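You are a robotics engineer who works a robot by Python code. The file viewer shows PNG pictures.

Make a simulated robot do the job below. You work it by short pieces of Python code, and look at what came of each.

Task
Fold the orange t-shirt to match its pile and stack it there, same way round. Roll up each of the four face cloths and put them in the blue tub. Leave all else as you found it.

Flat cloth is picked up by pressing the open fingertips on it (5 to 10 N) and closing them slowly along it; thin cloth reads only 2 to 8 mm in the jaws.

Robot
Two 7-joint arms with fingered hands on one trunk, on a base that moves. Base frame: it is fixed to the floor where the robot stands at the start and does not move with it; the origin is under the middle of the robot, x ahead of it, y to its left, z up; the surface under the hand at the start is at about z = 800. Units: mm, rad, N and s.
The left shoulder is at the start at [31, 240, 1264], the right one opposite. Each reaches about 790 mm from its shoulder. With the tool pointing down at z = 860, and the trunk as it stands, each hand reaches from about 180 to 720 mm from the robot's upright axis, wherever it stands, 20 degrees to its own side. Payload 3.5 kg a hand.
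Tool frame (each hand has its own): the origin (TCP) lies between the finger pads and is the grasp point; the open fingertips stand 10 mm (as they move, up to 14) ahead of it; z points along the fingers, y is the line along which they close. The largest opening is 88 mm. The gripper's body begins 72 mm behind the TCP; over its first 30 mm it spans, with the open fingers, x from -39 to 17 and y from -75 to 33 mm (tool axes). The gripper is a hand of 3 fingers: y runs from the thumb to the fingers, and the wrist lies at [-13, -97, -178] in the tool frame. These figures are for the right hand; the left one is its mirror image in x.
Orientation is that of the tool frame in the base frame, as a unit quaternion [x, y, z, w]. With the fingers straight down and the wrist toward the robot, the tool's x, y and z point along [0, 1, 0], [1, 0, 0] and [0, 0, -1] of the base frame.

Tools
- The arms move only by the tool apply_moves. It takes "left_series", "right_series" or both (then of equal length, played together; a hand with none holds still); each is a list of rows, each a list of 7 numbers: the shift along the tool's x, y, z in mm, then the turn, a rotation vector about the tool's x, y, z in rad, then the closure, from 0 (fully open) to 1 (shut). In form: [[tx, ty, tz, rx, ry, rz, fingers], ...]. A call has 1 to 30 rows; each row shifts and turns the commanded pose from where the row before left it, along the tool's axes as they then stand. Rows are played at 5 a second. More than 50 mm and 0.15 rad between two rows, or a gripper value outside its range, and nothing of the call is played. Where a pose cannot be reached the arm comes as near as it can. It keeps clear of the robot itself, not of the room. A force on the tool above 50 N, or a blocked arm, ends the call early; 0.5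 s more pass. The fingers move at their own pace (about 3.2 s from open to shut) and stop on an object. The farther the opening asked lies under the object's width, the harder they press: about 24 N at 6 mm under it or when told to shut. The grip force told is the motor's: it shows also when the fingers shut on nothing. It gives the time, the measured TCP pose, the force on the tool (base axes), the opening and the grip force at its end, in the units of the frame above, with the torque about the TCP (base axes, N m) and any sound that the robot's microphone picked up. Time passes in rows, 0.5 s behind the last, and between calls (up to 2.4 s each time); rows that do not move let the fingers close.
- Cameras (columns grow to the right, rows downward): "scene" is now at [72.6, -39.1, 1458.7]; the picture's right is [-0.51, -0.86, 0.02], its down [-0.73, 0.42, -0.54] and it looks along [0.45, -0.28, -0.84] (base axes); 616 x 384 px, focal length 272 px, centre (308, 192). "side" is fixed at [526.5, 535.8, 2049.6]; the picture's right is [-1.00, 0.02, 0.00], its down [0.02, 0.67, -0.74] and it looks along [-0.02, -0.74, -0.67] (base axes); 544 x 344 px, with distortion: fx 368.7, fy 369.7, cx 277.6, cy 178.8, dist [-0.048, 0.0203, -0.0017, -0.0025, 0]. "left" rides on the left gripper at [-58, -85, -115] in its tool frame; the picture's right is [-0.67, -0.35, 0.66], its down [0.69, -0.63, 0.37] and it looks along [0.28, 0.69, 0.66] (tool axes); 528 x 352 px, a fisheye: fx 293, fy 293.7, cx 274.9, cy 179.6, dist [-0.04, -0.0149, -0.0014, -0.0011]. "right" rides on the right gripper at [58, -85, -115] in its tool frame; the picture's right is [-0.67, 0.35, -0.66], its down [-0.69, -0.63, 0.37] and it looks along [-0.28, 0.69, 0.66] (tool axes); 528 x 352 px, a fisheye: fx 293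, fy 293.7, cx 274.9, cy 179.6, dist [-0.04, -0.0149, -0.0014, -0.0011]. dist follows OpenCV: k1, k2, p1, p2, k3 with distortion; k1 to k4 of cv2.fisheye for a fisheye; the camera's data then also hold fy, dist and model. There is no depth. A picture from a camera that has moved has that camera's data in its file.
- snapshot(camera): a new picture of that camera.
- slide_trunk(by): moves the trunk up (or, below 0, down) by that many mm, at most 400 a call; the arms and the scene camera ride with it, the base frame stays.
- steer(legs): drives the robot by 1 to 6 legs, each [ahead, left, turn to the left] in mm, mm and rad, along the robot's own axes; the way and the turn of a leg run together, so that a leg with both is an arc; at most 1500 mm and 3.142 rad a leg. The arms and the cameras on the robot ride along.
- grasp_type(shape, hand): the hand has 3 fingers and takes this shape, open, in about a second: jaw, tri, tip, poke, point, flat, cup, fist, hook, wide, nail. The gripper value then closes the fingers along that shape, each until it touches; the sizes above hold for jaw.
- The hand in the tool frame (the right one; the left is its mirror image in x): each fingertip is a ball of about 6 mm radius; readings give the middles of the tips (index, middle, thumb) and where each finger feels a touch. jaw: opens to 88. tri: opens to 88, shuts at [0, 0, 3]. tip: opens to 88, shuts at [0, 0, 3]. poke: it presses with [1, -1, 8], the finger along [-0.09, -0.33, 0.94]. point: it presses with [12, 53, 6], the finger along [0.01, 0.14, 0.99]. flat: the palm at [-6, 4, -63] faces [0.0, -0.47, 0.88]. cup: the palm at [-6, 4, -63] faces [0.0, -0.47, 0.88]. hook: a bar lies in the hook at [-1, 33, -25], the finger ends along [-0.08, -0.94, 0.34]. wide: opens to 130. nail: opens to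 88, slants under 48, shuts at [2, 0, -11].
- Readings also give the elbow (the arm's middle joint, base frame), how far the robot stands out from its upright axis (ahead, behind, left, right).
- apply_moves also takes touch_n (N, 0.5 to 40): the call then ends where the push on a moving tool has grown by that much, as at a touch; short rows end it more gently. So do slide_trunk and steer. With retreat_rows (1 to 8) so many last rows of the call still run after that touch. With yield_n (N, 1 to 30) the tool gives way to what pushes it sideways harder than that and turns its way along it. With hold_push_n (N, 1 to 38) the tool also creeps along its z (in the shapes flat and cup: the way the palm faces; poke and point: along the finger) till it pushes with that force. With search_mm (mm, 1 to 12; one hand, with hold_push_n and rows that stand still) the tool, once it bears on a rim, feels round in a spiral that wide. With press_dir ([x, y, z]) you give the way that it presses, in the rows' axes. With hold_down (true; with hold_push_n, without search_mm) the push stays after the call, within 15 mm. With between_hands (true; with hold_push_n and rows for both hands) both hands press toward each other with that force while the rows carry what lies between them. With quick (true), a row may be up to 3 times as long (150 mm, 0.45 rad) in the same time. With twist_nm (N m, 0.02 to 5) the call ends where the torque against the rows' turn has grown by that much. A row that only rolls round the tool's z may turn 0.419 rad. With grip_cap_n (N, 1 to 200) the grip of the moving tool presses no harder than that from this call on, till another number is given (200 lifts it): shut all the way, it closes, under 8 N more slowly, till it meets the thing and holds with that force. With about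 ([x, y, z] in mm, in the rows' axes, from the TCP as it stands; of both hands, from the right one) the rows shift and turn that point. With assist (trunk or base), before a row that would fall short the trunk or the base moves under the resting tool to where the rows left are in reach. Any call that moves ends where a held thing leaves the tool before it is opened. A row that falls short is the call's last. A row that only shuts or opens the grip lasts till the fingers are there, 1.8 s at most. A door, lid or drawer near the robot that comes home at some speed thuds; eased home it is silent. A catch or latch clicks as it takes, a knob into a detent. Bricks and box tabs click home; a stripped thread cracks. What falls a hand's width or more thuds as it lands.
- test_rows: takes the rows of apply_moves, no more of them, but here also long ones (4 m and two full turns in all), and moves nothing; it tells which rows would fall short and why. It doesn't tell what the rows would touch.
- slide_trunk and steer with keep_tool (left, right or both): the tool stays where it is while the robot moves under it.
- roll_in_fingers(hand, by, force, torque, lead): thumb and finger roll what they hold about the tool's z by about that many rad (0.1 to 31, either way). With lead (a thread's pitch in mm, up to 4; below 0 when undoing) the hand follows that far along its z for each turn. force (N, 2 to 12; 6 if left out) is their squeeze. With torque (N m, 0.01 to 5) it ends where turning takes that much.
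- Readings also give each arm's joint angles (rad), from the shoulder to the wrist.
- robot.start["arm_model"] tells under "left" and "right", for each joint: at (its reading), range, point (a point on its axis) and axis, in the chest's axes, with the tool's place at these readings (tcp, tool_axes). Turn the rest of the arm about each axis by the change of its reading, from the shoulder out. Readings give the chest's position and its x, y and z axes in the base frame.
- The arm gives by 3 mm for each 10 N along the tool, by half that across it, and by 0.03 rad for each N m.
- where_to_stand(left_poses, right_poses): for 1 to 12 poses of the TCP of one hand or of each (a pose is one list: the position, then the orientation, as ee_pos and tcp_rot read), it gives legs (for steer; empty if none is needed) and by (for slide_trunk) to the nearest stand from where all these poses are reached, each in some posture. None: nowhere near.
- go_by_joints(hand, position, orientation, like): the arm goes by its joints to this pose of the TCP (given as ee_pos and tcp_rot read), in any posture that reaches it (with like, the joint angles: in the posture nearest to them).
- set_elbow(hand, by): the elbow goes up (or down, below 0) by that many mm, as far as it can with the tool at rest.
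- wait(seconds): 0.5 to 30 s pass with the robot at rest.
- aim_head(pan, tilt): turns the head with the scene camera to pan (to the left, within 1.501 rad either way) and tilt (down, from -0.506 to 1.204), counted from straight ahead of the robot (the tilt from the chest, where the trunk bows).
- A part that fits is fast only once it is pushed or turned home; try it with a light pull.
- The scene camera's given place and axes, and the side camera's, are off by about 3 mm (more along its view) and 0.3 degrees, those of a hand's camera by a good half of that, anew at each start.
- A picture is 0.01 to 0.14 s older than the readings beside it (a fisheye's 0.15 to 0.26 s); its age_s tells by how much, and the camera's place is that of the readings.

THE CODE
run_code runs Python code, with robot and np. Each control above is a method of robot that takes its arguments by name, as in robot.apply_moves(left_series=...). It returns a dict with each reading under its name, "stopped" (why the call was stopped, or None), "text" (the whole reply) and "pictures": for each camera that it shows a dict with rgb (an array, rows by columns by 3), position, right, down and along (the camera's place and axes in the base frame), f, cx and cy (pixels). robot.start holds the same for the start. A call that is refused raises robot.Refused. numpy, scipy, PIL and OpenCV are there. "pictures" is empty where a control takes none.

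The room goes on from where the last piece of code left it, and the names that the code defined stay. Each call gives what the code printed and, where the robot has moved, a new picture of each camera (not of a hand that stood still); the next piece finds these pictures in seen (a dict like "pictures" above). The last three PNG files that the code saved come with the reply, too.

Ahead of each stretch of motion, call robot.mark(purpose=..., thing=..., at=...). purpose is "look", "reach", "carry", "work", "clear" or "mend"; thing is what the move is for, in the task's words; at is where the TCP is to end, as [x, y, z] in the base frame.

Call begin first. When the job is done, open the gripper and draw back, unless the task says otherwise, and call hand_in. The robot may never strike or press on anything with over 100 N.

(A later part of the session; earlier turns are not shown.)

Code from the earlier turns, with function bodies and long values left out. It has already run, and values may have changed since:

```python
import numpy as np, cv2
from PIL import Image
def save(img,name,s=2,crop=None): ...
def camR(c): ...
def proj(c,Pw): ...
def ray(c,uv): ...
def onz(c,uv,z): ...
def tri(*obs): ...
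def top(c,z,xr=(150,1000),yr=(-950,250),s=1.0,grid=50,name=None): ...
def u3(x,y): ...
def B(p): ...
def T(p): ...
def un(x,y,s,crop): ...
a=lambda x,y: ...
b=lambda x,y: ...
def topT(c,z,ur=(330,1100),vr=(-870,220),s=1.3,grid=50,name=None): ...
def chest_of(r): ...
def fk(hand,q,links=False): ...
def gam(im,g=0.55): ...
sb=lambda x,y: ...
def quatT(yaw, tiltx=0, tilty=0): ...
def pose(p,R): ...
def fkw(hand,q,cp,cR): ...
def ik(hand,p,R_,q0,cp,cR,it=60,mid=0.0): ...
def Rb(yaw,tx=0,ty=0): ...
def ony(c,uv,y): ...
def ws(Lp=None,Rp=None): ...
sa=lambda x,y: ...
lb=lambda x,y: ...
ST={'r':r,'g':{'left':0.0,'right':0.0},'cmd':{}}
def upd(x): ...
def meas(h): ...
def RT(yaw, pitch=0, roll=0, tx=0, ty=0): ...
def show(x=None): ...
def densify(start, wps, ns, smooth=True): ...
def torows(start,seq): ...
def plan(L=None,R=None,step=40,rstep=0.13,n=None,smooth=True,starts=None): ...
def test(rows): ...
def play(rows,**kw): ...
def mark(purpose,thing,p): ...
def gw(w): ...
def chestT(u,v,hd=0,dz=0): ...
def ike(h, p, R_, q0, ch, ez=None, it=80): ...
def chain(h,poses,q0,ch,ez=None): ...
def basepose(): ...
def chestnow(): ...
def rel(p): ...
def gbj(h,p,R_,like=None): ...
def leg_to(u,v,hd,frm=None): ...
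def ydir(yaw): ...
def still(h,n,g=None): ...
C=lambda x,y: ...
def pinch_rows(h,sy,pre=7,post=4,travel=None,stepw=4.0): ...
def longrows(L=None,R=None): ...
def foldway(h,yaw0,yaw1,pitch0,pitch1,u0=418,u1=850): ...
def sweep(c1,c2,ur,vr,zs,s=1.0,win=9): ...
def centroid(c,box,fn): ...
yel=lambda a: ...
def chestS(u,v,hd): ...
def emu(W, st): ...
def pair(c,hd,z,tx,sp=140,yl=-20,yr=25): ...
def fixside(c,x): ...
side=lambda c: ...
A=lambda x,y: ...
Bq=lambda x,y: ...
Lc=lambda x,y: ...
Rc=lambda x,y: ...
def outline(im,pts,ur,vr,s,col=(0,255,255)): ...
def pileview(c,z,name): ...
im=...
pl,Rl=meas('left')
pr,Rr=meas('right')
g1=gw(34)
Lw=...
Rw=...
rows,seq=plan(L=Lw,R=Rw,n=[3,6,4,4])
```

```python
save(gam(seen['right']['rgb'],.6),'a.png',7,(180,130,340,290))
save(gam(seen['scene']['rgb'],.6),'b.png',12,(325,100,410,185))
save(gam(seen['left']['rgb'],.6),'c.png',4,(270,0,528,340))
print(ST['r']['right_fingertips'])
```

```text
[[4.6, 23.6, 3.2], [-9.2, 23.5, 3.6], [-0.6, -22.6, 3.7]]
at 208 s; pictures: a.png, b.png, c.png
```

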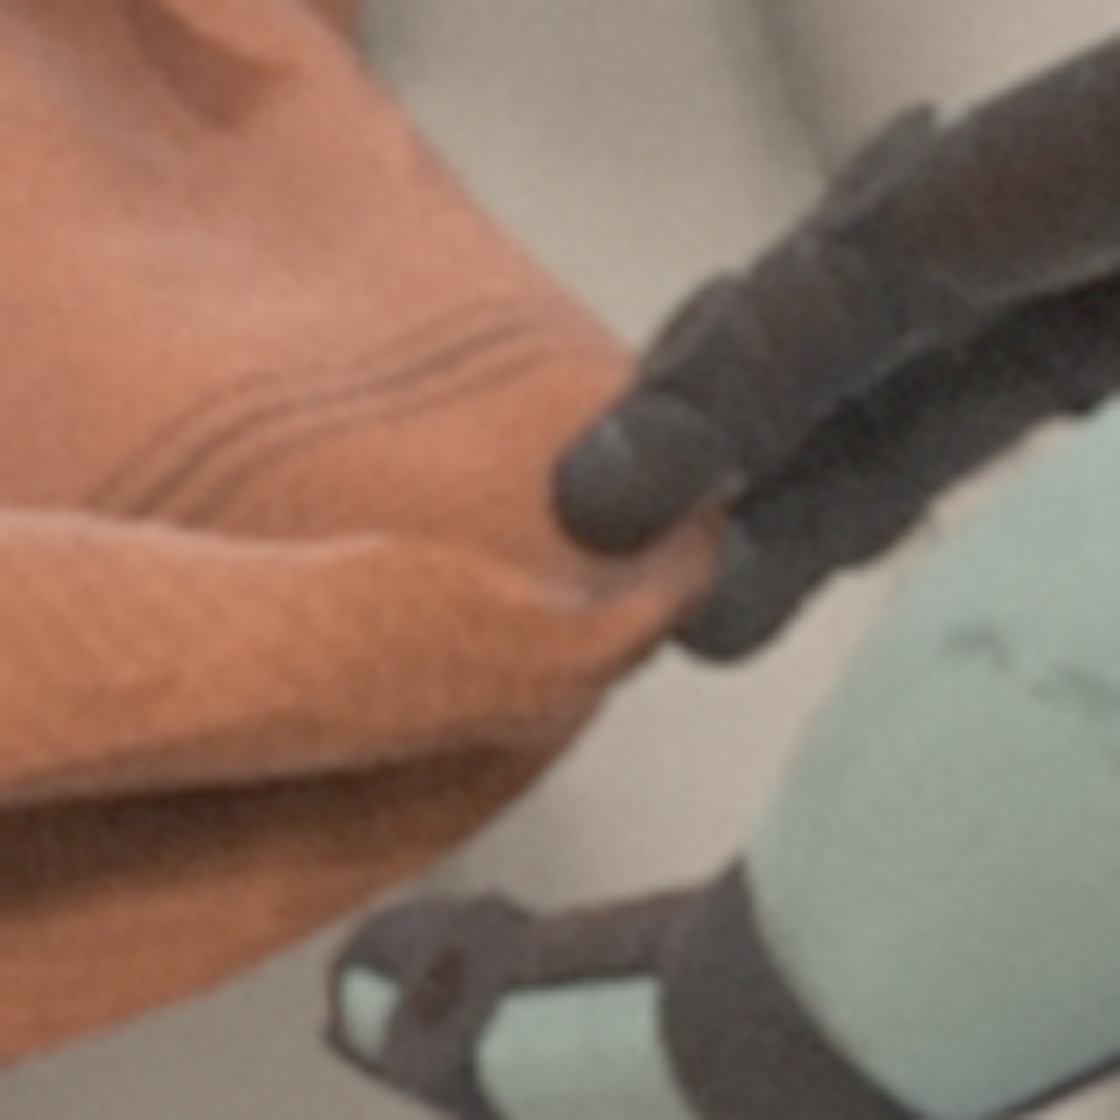

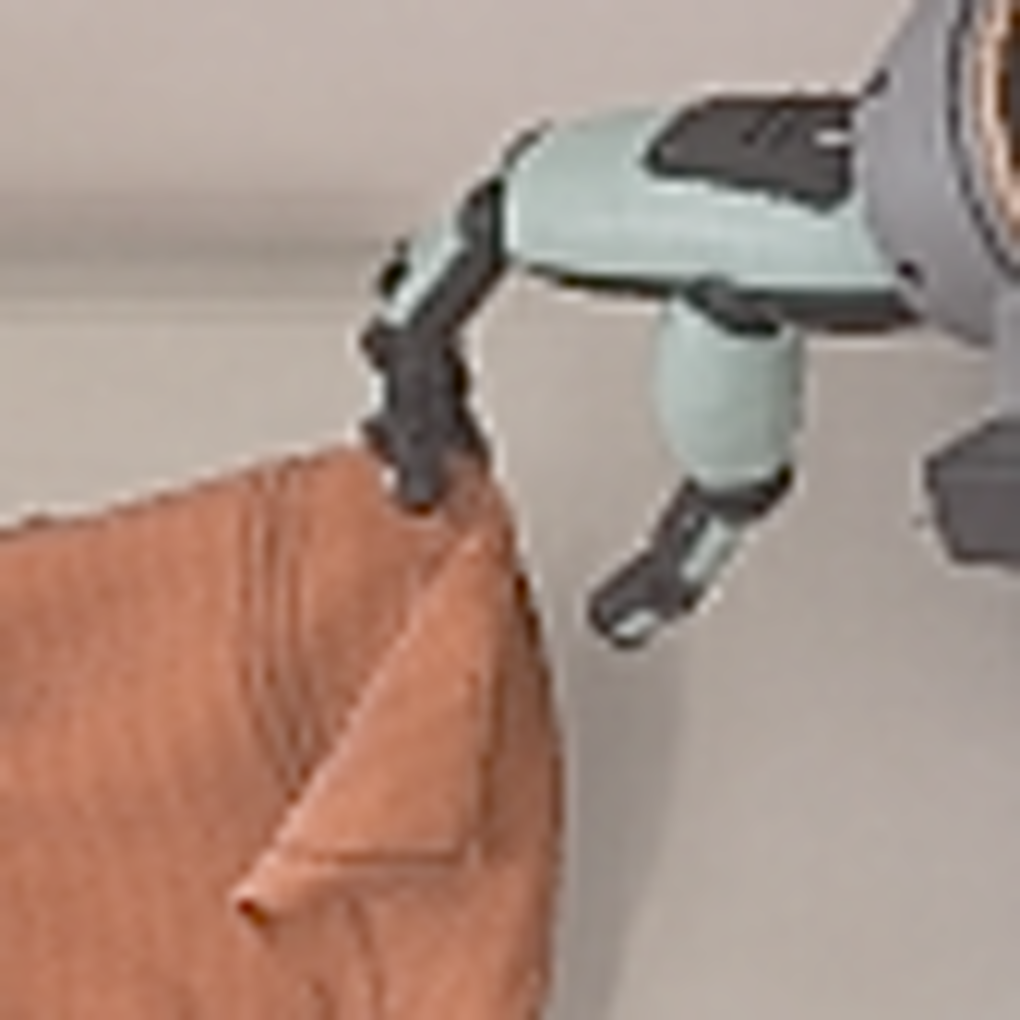

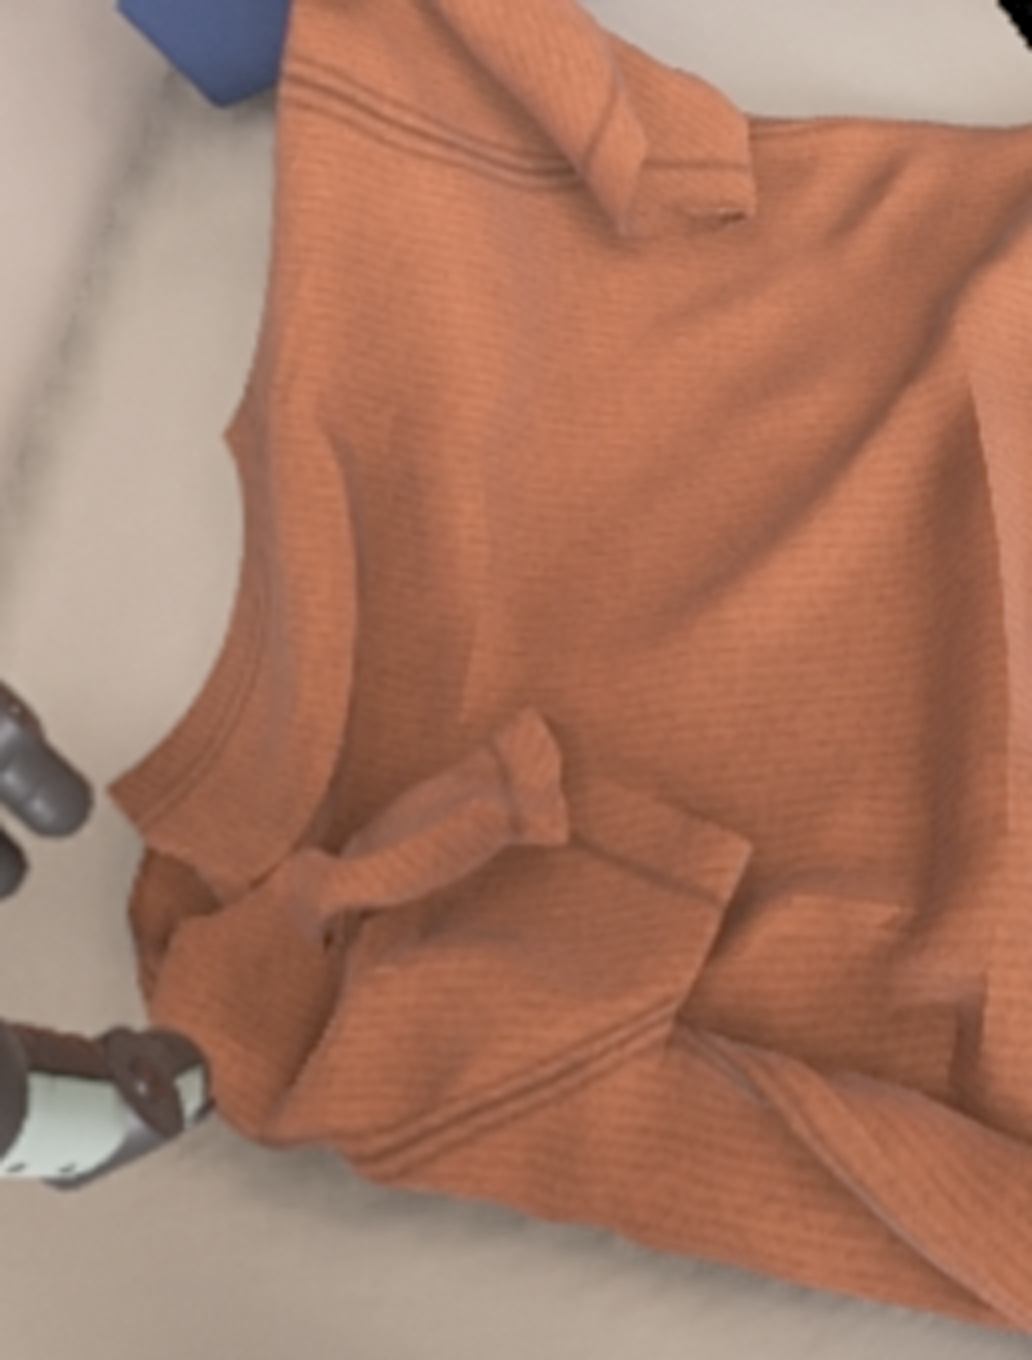

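```python
sc=seen['scene']; lc=seen['left']; rc=seen['right']
Lc=lambda x,y:un(x,y,4,(270,0))
def sT(u,v,z): return proj(sc,B((u,v,z)))
for nm,q,p in [('tip',Lc(530,708),sT(812,-80,810)),('corner',Lc(567,840),sT(801,-48,810)),('low corner',Lc(750,847),sT(758,-50,810)),('root',Lc(310,855),sT(878,-30,810)),('collar L',Lc(108,790),sT(943,-63,810)),('collar R',Lc(225,435),sT(938,-170,810))]:
    x,e=tri((sc,p),(lc,q)); print(nm,T(x).round(0),e,proj(rc,x).round(0))
Z,Q=sweep(lc,sc,(720,930),(-130,40),np.arange(800,860,1.),1.0,5)
print('     '+' '.join('%4d'%v for v in range(30,-130,-10)))
for u in range(920,720,-10): print(u,' ',' '.join(('%4d'%Z[930-u,40-v] if Q[930-u,40-v]>.55 else '   .') for v in range(30,-130,-10)))
save(gam(rc['rgb'],.6),'a.png',7,(90,20,260,170))
```

```text
tip [812. -81. 812.] [1.3, 1.3] [156. 111.]
corner [798. -49. 813.] [0.4, 0.4] [145.  86.]
low corner [759. -49. 808.] [1.2, 1.2] [112.  82.]
root [844. -35. 842.] [0.3, 0.3] [190.  71.]
collar L [934. -64. 819.] [1.3, 1.3] [241. 119.]
collar R [ 906. -167.  838.] [1.2, 1.2] [256. 181.]
       30   20   10    0  -10  -20  -30  -40  -50  -60  -70  -80  -90 -100 -110 -120
920      .    .    .    .  807  807  807    .    .    .  825  826    .    .  835  810
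910      .    .    .    .  809  811    .    .  815    .  826  827  830    .    .  813
900      .    .    .    .    .    .    .  817  817  825  828  830  836    .    .    .
890      .    .    .    .    .    .    .  817  817  829  800  835  843    .    .    .
880      .    .    .    .    .  829    .  819    .  816  804  808  809  831  832  833
870      .    .    .  817    .  832    .    .    .  806  804  811  814  821  827  836
860      .    .  805  811  812  835  834    .    .  811  807  809  814  819  826  831
850      .    .  808  816  817  830  830  826  823  817    .    .  817  820  825  829
840    831    .  812  818  820  828  829    .  830  822  818    .  802  802    .  815
830    833    .  815  822  823  825  829  836  832  822  818    .  804  804  810  815
820    814  814  813  811  831  828  826  840    .    .    .  810    .    .  854  814
810    813  813  815  816  833  825  818    .    .    .  810  809    .    .    .    .
800    814  814  821  821    .  819  842  819    .    .  809  809    .    .    .    .
790    818    .  826  820  821    .    .  807  806    .    .    .    .  808    .    .
780      .    .  813  839  827  816  810  809  808    .    .    .  811  812  808  804
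770      .    .  845  814  813  810  809  811  830    .    .  803  804  818  816  806
760      .    .    .  817  814  808  806  810  811    .    .    .  817  821  821  813
750      .    .    .    .  816  808  808  811  811    .    .  830  829  821  822  821
740    819  824  826  821    .  811  811  811  809    .  803    .  835  823  824  827
730      .  822  824  823    .    .  812  812  811    .  800  803  846  834  834  834
at 208 s; pictures: a.png
```

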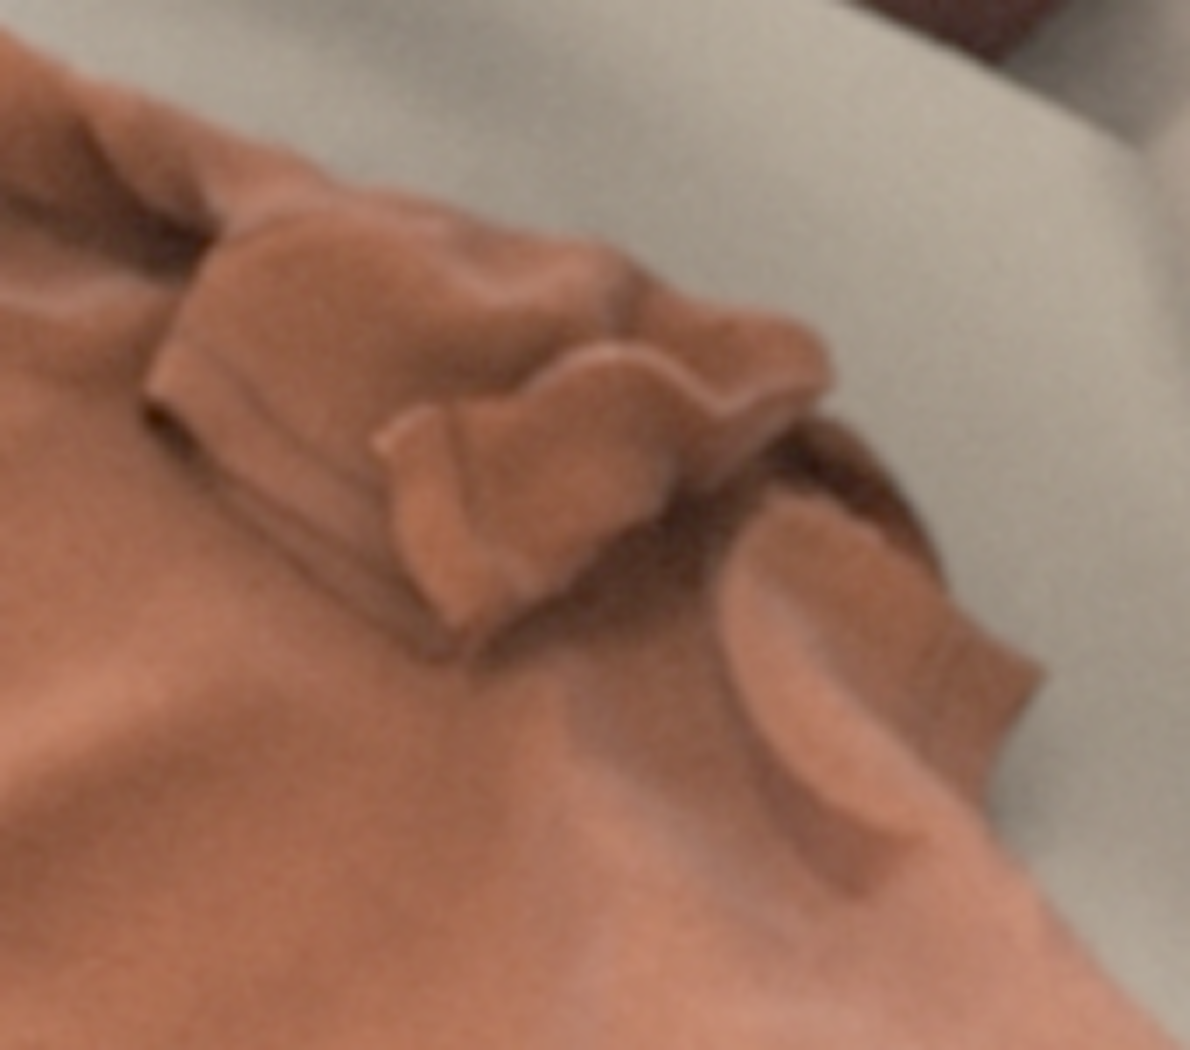

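```python
g1=gw(42); RL=RT(-58,tx=-3); pL=np.array([817,-55,819.])
Lw=[(pL+[0,8,50],RL,g1),(pL,RL,g1)]
rows,seq=plan(L=Lw,n=[4,5])
if test(rows):
    mark("mend","orange t-shirt",pL)
    play(rows)
    play({'left':pinch_rows('left',-1,pre=0,travel=2,stepw=5)}); show()
    if ST['r']['left_grip_width']>1.5:
        Lw=[((815,-35,880),RT(-52,tx=-5),1),((808,50,905),RT(-38,tx=-8),1),((802,130,870),RT(-25,tx=-8),1),((800,150,835),RT(-22,tx=-8),1)]
        Rw=[((805,-256,915),RT(48,tx=-8),g1),((815,-270,895),RT(52,tx=-8),g1),((830,-295,860),RT(56,tx=-8),g1),((836,-305,835),RT(58,tx=-8),g1)]
        rows,seq=plan(L=Lw,R=Rw,n=[3,4,4,3])
        if test(rows):
            play(rows); show()
    topT(robot.snapshot(camera='scene')['pictures']['scene'],810,(440,1000),(-420,220),1.9,name='a.png')
```

```text
9 rows; ['every row is in reach']
t 213.4 stopped: None
left p [815.1 -53.5 819.6] y [ 0.53 -0.84  0.05] z [ 0.02 -0.05 -1.  ] F [-0.1 -0.8  1. ] w 4.9 f 24.0 elb [ 504.  157. 1032.] q [1.262, 0.403, -0.845, 0.75, 1.745, -1.061, -0.389]
right p [ 800.2 -250.9  924. ] y [0.7  0.7  0.14] z [ 0.1   0.1  -0.99] F [-1.9 -0.4 -0.6] w 32.8 f 0.1 elb [ 488. -492. 1176.] q [1.653, 0.955, -1.658, 1.328, 2.114, -0.545, -0.117]
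base [ 143. -110.] -0.0 chest [ 169. -110. 1138.] [0.9328, -0.325, -0.1559] [-215.0, 239.0] [700.0, 260.0, 340.0, 460.0]
  > left_mean force: [-0.24, -0.71, 1.01]
  > right_mean force: [-1.85, 0.33, -0.73]
  > left joints allow a turn about the tool's z of: [0.175, -1.92]
14 rows; ['every row is in reach']
t 217.3 stopped: None
left p [800.1 150.3 835.2] y [ 0.92 -0.37  0.14] z [ 0.13 -0.05 -0.99] F [-0.  -1.4  1.2] w 4.6 f 24.6 elb [ 429.  324. 1039.] q [0.99, 0.962, -0.88, 1.356, 1.3, -0.805, 0.428]
right p [ 835.6 -304.6  835.9] y [0.53 0.84 0.13] z [ 0.07  0.11 -0.99] F [-1.5 -0.3 -0.8] w 41.8 f 0.1 elb [ 501. -444. 1072.] q [1.337, 0.672, -1.223, 0.634, 2.487, -1.009, -0.878]
base [ 143. -110.] -0.0 chest [ 168. -109. 1138.] [0.9328, -0.3251, -0.1552] [-215.0, 239.0] [730.0, 260.0, 510.0, 400.0]
  > left joints allow a turn about the tool's z of: [1.047, -2.269]
  > right joints allow a turn about the tool's z of: [0.524, 0.0]
at 217 s; pictures: scene, right, left, side, a.png
```

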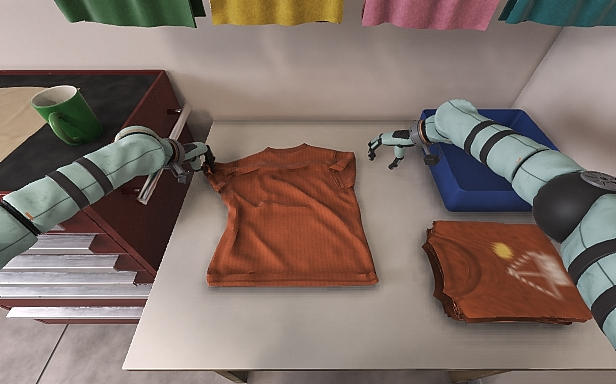

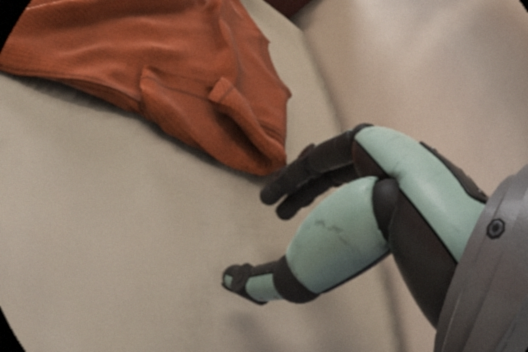

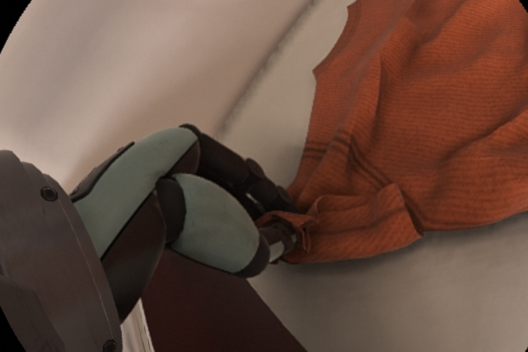

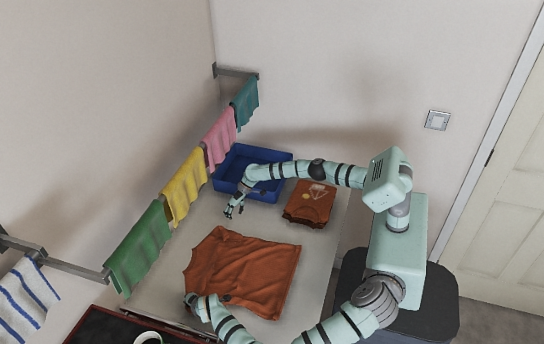

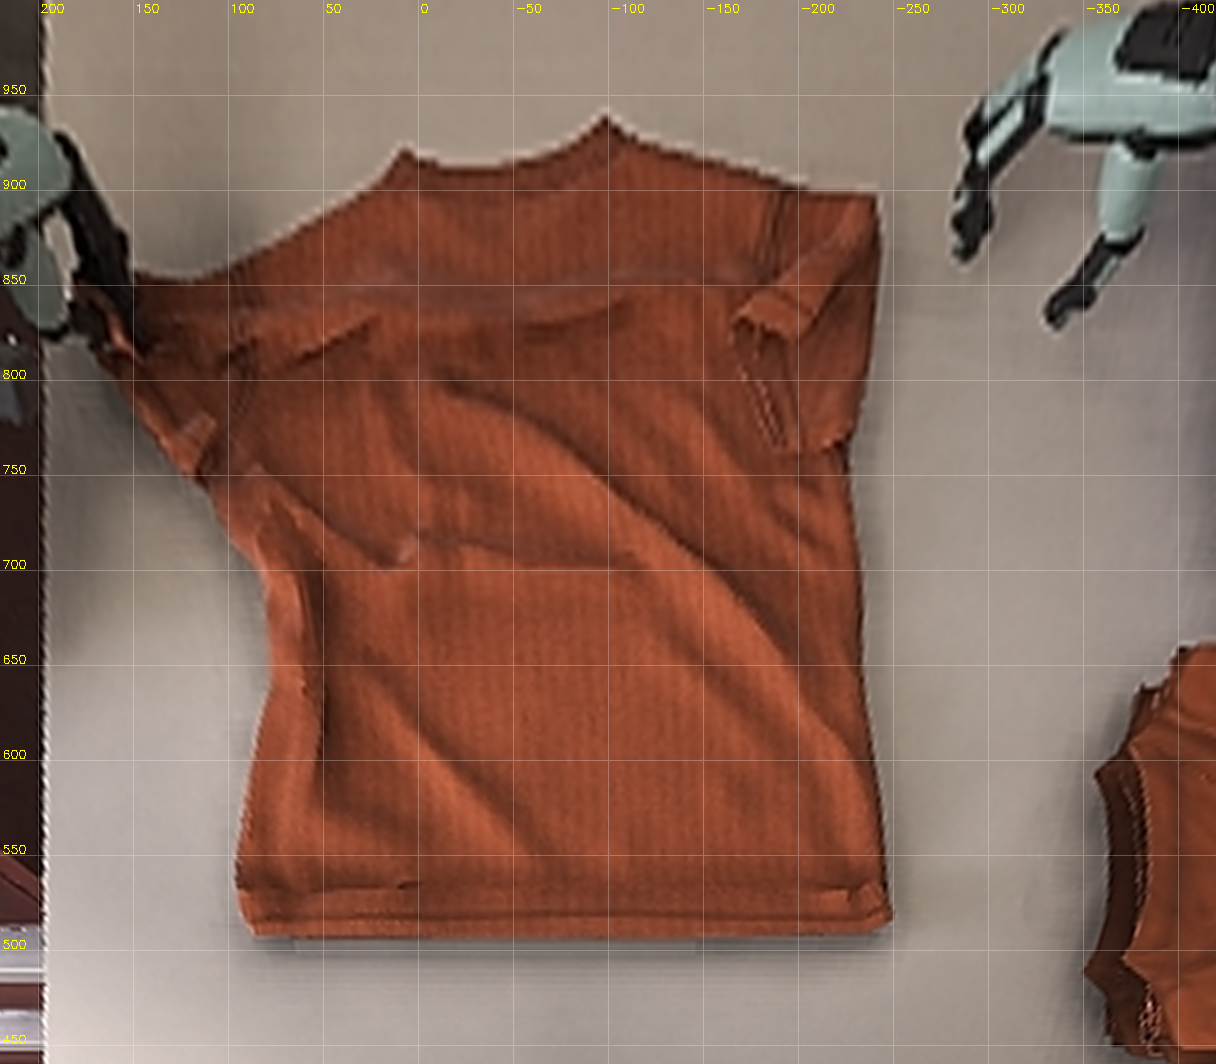

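```python
sc=seen['scene']; lc=seen['left']; rc=seen['right']
save(gam(rc['rgb'],.6),'a.png',7,(120,30,310,200))
Z,Q=sweep(rc,sc,(740,920),(-260,-130),np.arange(800,860,1.),1.0,4)
print('     '+' '.join('%4d'%v for v in range(-140,-260,-10)))
for u in range(910,740,-10): print(u,' ',' '.join(('%4d'%Z[920-u,-130-v] if Q[920-u,-130-v]>.55 else '   .') for v in range(-140,-260,-10)))
im=np.hstack([topT(rc,820,(720,930),(-280,-110),4),topT(sc,820,(720,930),(-280,-110),4)]); Image.fromarray(gam(im,.6)).save('b.png')
save(gam(lc['rgb'],.6),'c.png',4,(230,60,528,300))
```

```text
-140 -150 -160 -170 -180 -190 -200 -210 -220 -230 -240 -250
910    812  811  808  807  805  807    .    .    .    .    .    .
900    810  815  810  812  811  808    .    .    .    .    .    .
890    816  816  809  810  812  812    .  808    .  809    .    .
880    811  821  808  808  810  810  811    .    .  828  853    .
870      .    .  806  821    .    .  857    .  828  837  801  800
860      .  808    .  830    .    .    .  827  827  822  801  800
850    818  814    .  840    .  859  828    .  820  821  800  800
840      .  812    .  852  828  828  829  822  821  800  800  800
830    812    .    .  854  826  827  827  830  822  801  800  800
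820    806  834    .  818  818  817  821  821  823  805  800    .
810    806  806  819  835  816  810  809  821  809  800  800    .
800    806  807  806  809    .  810  810    .  815  800  800  841
790    808  808  807    .    .  803  810  813  815  800    .  841
780    809  809  808    .    .    .  800  813  816  800    .  810
770    825  825  810  808    .  813  813  815  817  800    .  812
760    826  840  809  809  811  807  807  846  800  800  812  812
750    808  825  808  809  808  806  807  809  857  800  831  810
at 217 s; pictures: a.png, b.png, c.png
```

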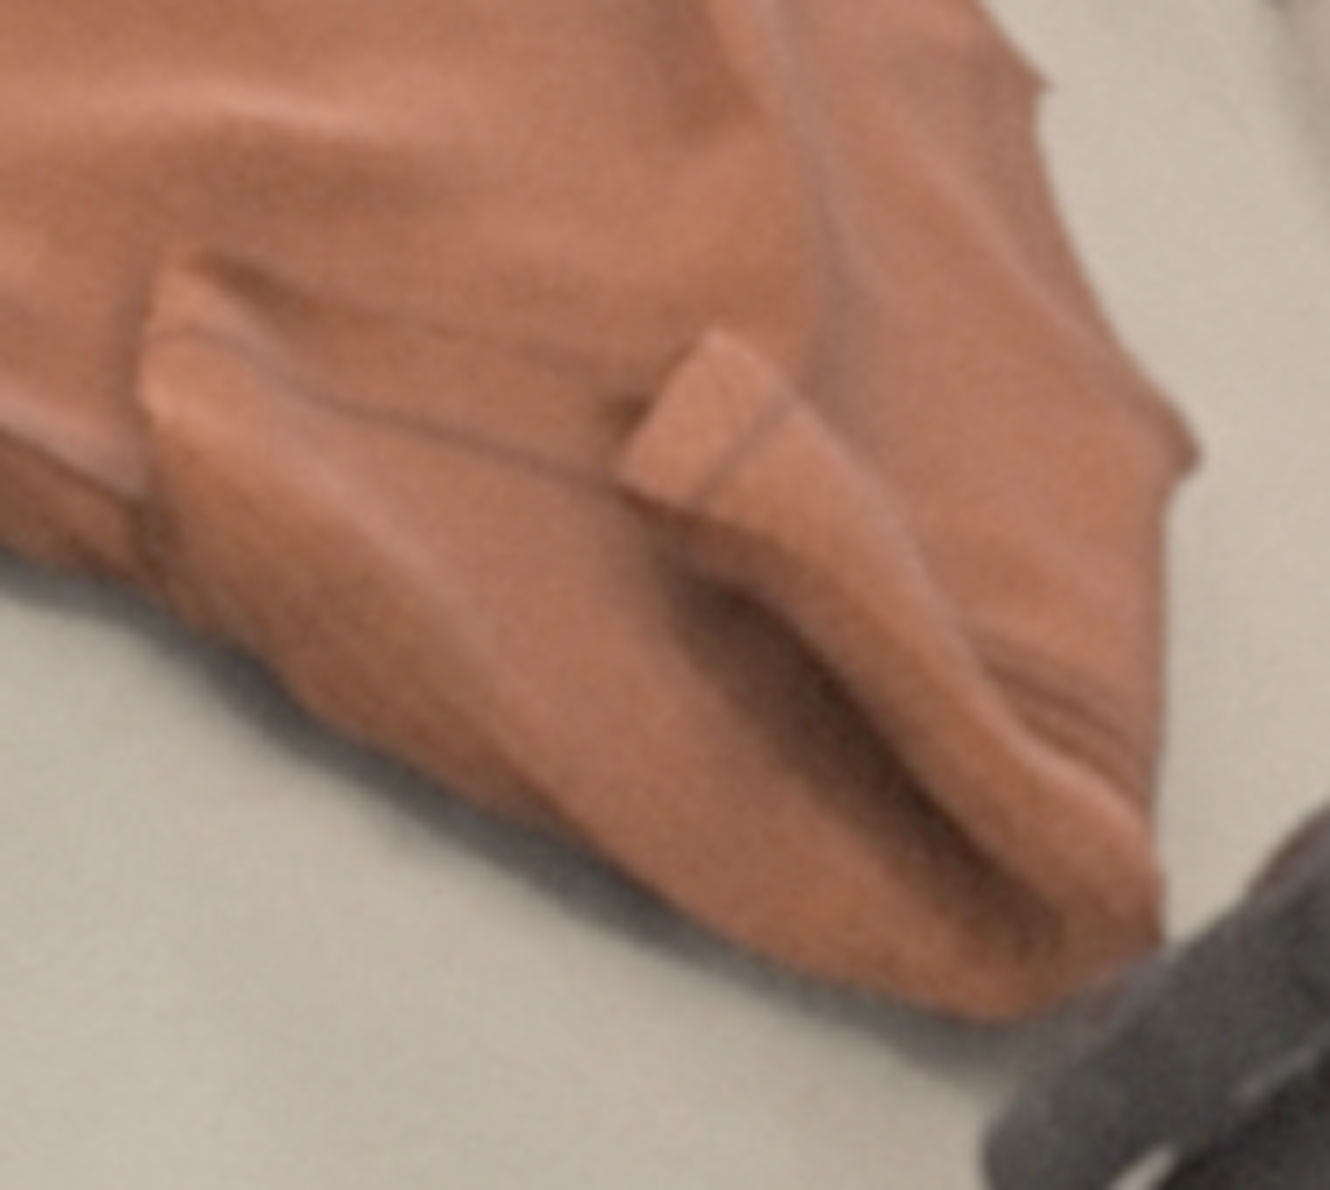

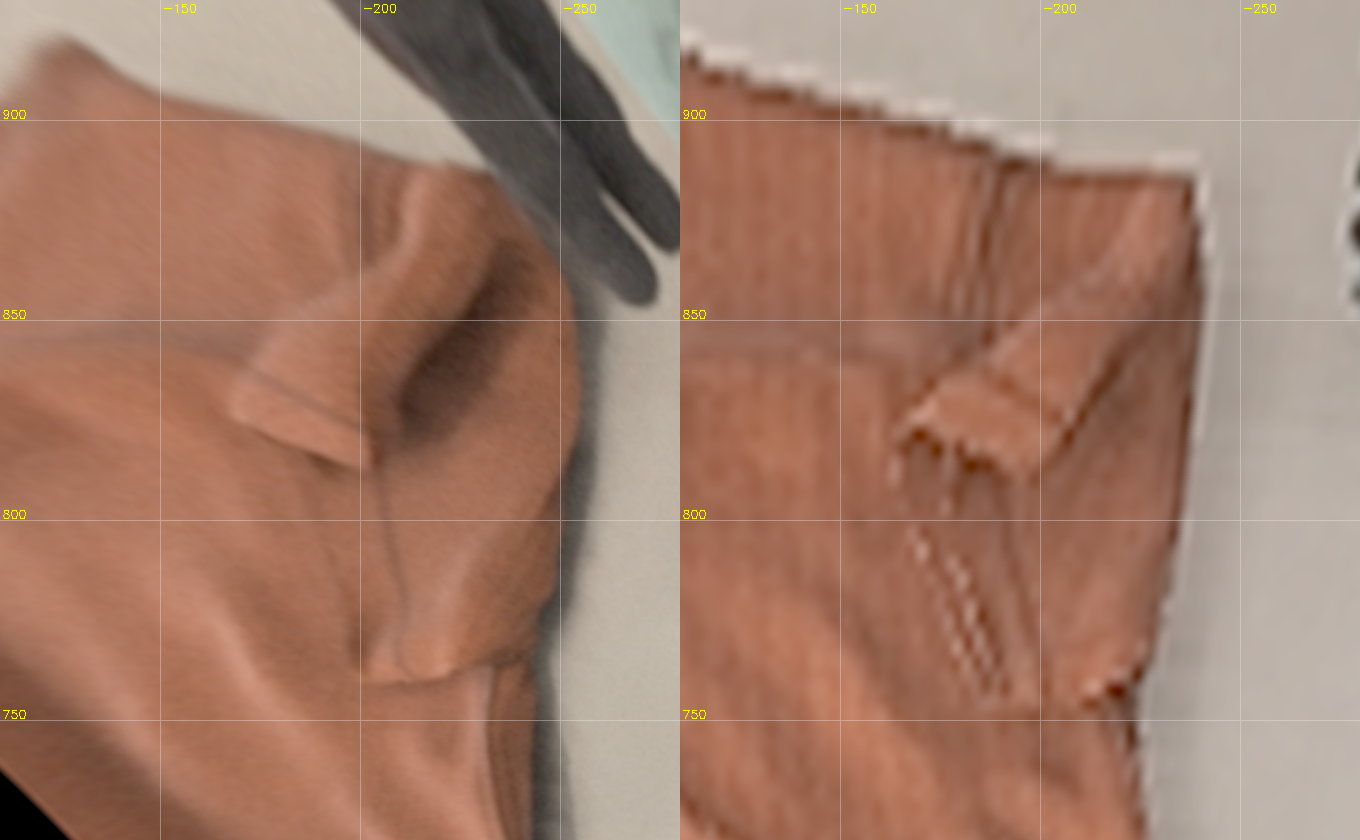

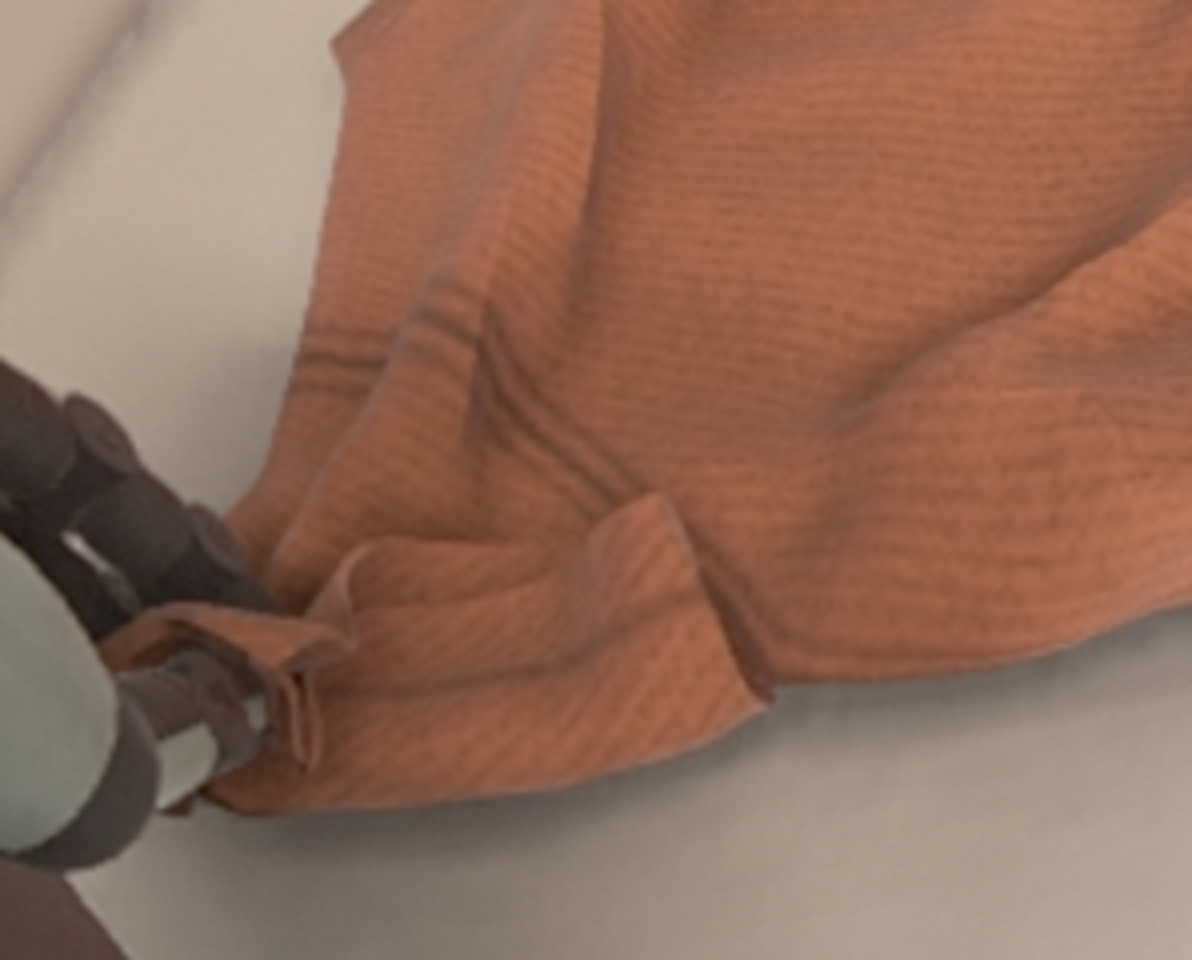

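```python
g1=gw(44); RR=RT(55,tx=-5); pR=np.array([825,-185,822.])
Rw=[((830,-280,872),RT(56,tx=-8),g1),(pR+[0,-12,48],RT(55,tx=-6),g1),(pR,RR,g1)]
rows,seq=plan(R=Rw,n=[3,4,5])
if test(rows):
    mark("mend","orange t-shirt",pR)
    play(rows)
    play({'right':pinch_rows('right',-1,pre=0,travel=0,stepw=5)}); show()
    if ST['r']['right_grip_width']>1.5:
        Rw=[((828,-200,870),RT(50,tx=-6),1),((830,-255,880),RT(38,tx=-8),1),((830,-300,845),RT(28,tx=-8),1)]
        Lw=[((806,148,838),None,1),((816,145,840),None,1),((828,140,838),RT(-22,tx=-10),1)]
        rows,seq=plan(L=Lw,R=Rw,n=[3,4,4])
        if test(rows):
            play(rows); show()
    topT(robot.snapshot(camera='scene')['pictures']['scene'],810,(440,1000),(-420,220),1.9,name='a.png')
```

```text
12 rows; ['every row is in reach']
t 223.6 stopped: None
left p [800.2 150.6 835.1] y [ 0.92 -0.37  0.14] z [ 0.13 -0.05 -0.99] F [-1.2 -0.9  1. ] w 4.6 f 24.1 elb [ 429.  324. 1040.] q [0.99, 0.962, -0.88, 1.356, 1.3, -0.805, 0.428]
right p [ 824.9 -185.1  822. ] y [0.56 0.82 0.08] z [ 0.05  0.07 -1.  ] F [-1.6  0.5  0.4] w 5.2 f 24.4 elb [ 513. -394. 1072.] q [1.405, 0.515, -1.337, 0.747, 2.197, -0.798, -0.534]
base [ 143. -110.] -0.0 chest [ 168. -109. 1138.] [0.9329, -0.3252, -0.155] [-215.0, 239.0] [710.0, 260.0, 510.0, 350.0]
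  > left_mean force: [-1.42, -0.56, 0.96]
  > right_mean force: [-1.35, 0.96, 0.41]
  > right joints allow a turn about the tool's z of: [0.175, -0.175]
11 rows; ['every row is in reach']
t 227.0 stopped: None
left p [827.6 140.  838.3] y [ 0.91 -0.37  0.17] z [ 0.16 -0.07 -0.98] F [-1.4 -1.4  1.9] w 4.6 f 24.3 elb [ 446.  304. 1036.] q [1.038, 0.887, -0.873, 1.225, 1.328, -0.766, 0.333]
right p [ 828.6 -300.7  845.7] y [0.88 0.46 0.14] z [ 0.12  0.07 -0.99] F [-3.3  0.9  0.8] w 1.2 f 23.7 elb [ 495. -482. 1144.] q [1.576, 0.881, -1.805, 1.201, 1.705, -0.325, 0.346]
base [ 143. -110.] -0.0 chest [ 169. -109. 1137.] [0.9327, -0.3251, -0.1562] [-215.0, 239.0] [720.0, 260.0, 480.0, 450.0]
  > left joints allow a turn about the tool's z of: [0.873, -2.094]
  > right joints allow a turn about the tool's z of: [0.0, 0.0]
at 227 s; pictures: scene, right, left, side, a.png
```

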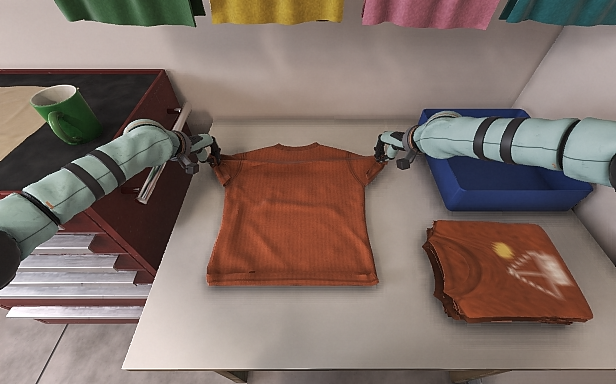

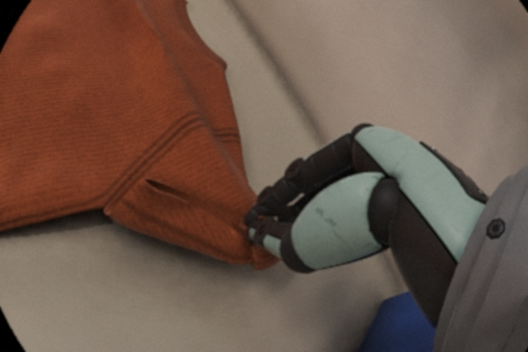

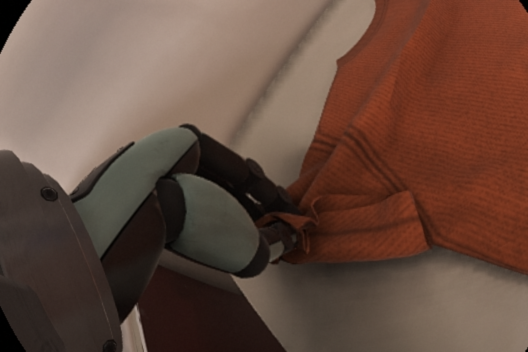

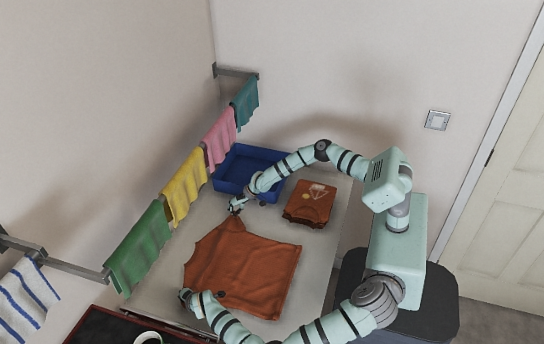

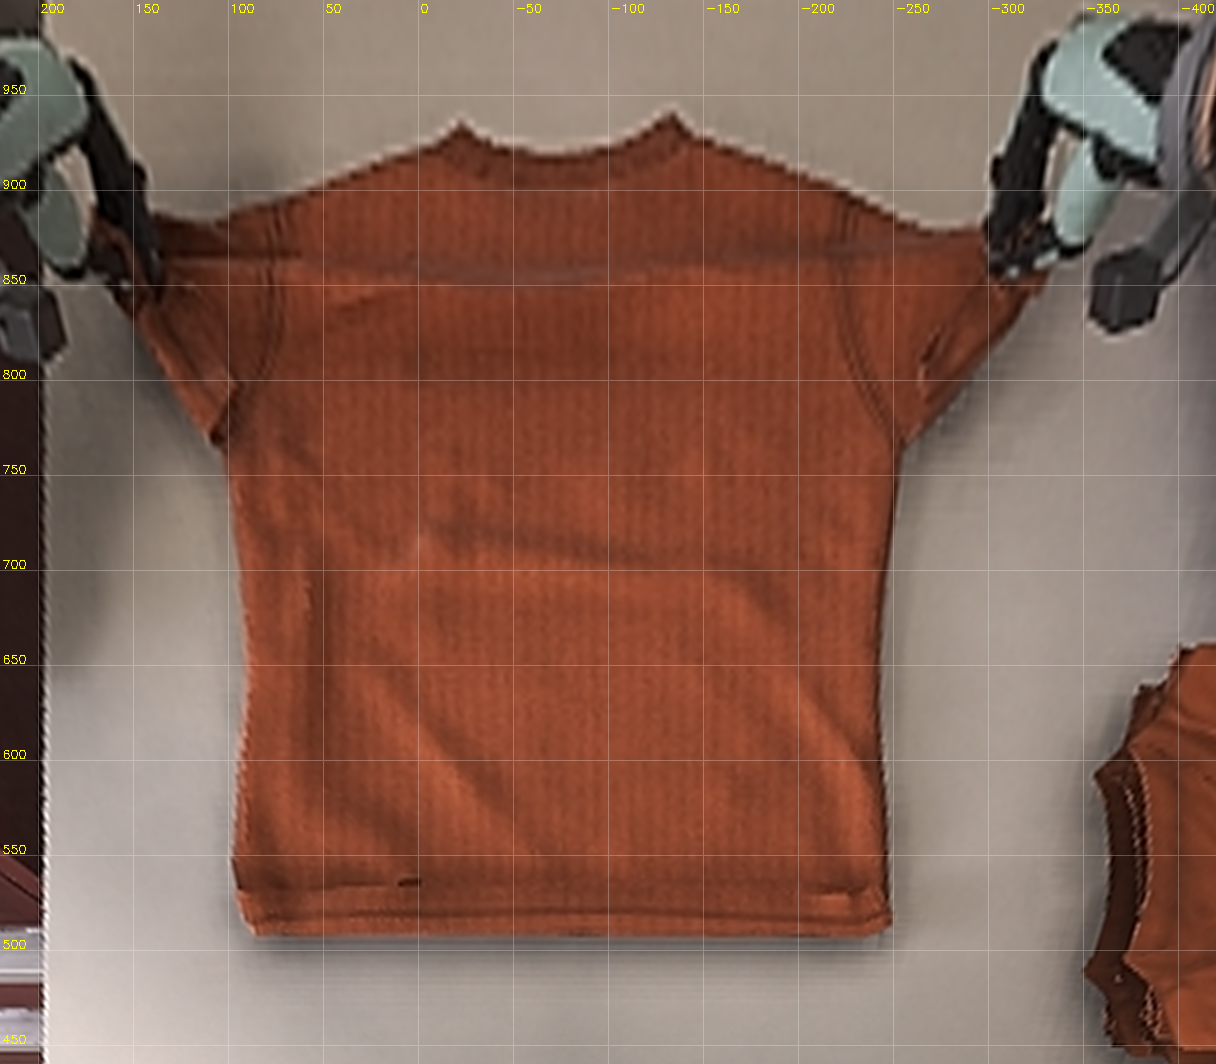

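```python
Lw=[];Rw=[]
for i,th in enumerate((14,45,80,115,148,172)):
    t=np.radians(th); f=max(0,(th-14)/158)
    Lw.append(((830,21+119*np.cos(t),812+(5*f)+100*np.sin(t)),RT(-22-33*f,10+8*f),1))
    Rw.append(((830,-302,828),RT(28,tx=-8),1))
rows,seq=plan(L=Lw,R=Rw,n=[3,3,3,3,3,3])
R2=[((830,-177-122*np.cos(np.radians(th)),814+8*th/172+100*np.sin(np.radians(th))),RT(28+27*th/172,10+18*th/172),1) for th in (45,80,115,148,172)]
test(longrows(R=Rw[-1:]+R2))
if test(rows):
    mark("mend","orange t-shirt",Lw[-1][0])
    play(rows); show()
    topT(robot.snapshot(camera='scene')['pictures']['scene'],810,(440,1000),(-420,220),1.9,name='a.png')
```

```text
6 rows; ['every row is in reach']
18 rows; ['every row is in reach']
t 232.0 stopped: None
left p [830.3 -98.3 829.5] y [ 0.54 -0.82  0.17] z [ 0.31  0.   -0.95] F [0.4 0.8 1.8] w 4.6 f 23.6 elb [ 501.  161. 1025.] q [1.248, 0.419, -1.004, 0.988, 1.267, -0.726, -0.103]
right p [ 830.  -301.4  826.8] y [0.88 0.46 0.15] z [ 0.13  0.07 -0.99] F [-1.5  0.1  1.1] w 0.3 f 23.9 elb [ 497. -478. 1131.] q [1.536, 0.853, -1.799, 1.162, 1.682, -0.29, 0.33]
base [ 143. -110.] -0.0 chest [ 169. -110. 1137.] [0.9327, -0.325, -0.1565] [-215.0, 239.0] [720.0, 260.0, 340.0, 440.0]
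  > left joints allow a turn about the tool's z of: [0.524, -1.745]
  > right joints allow a turn about the tool's z of: [0.0, 0.0]
at 232 s; pictures: scene, right, left, side, a.png
```

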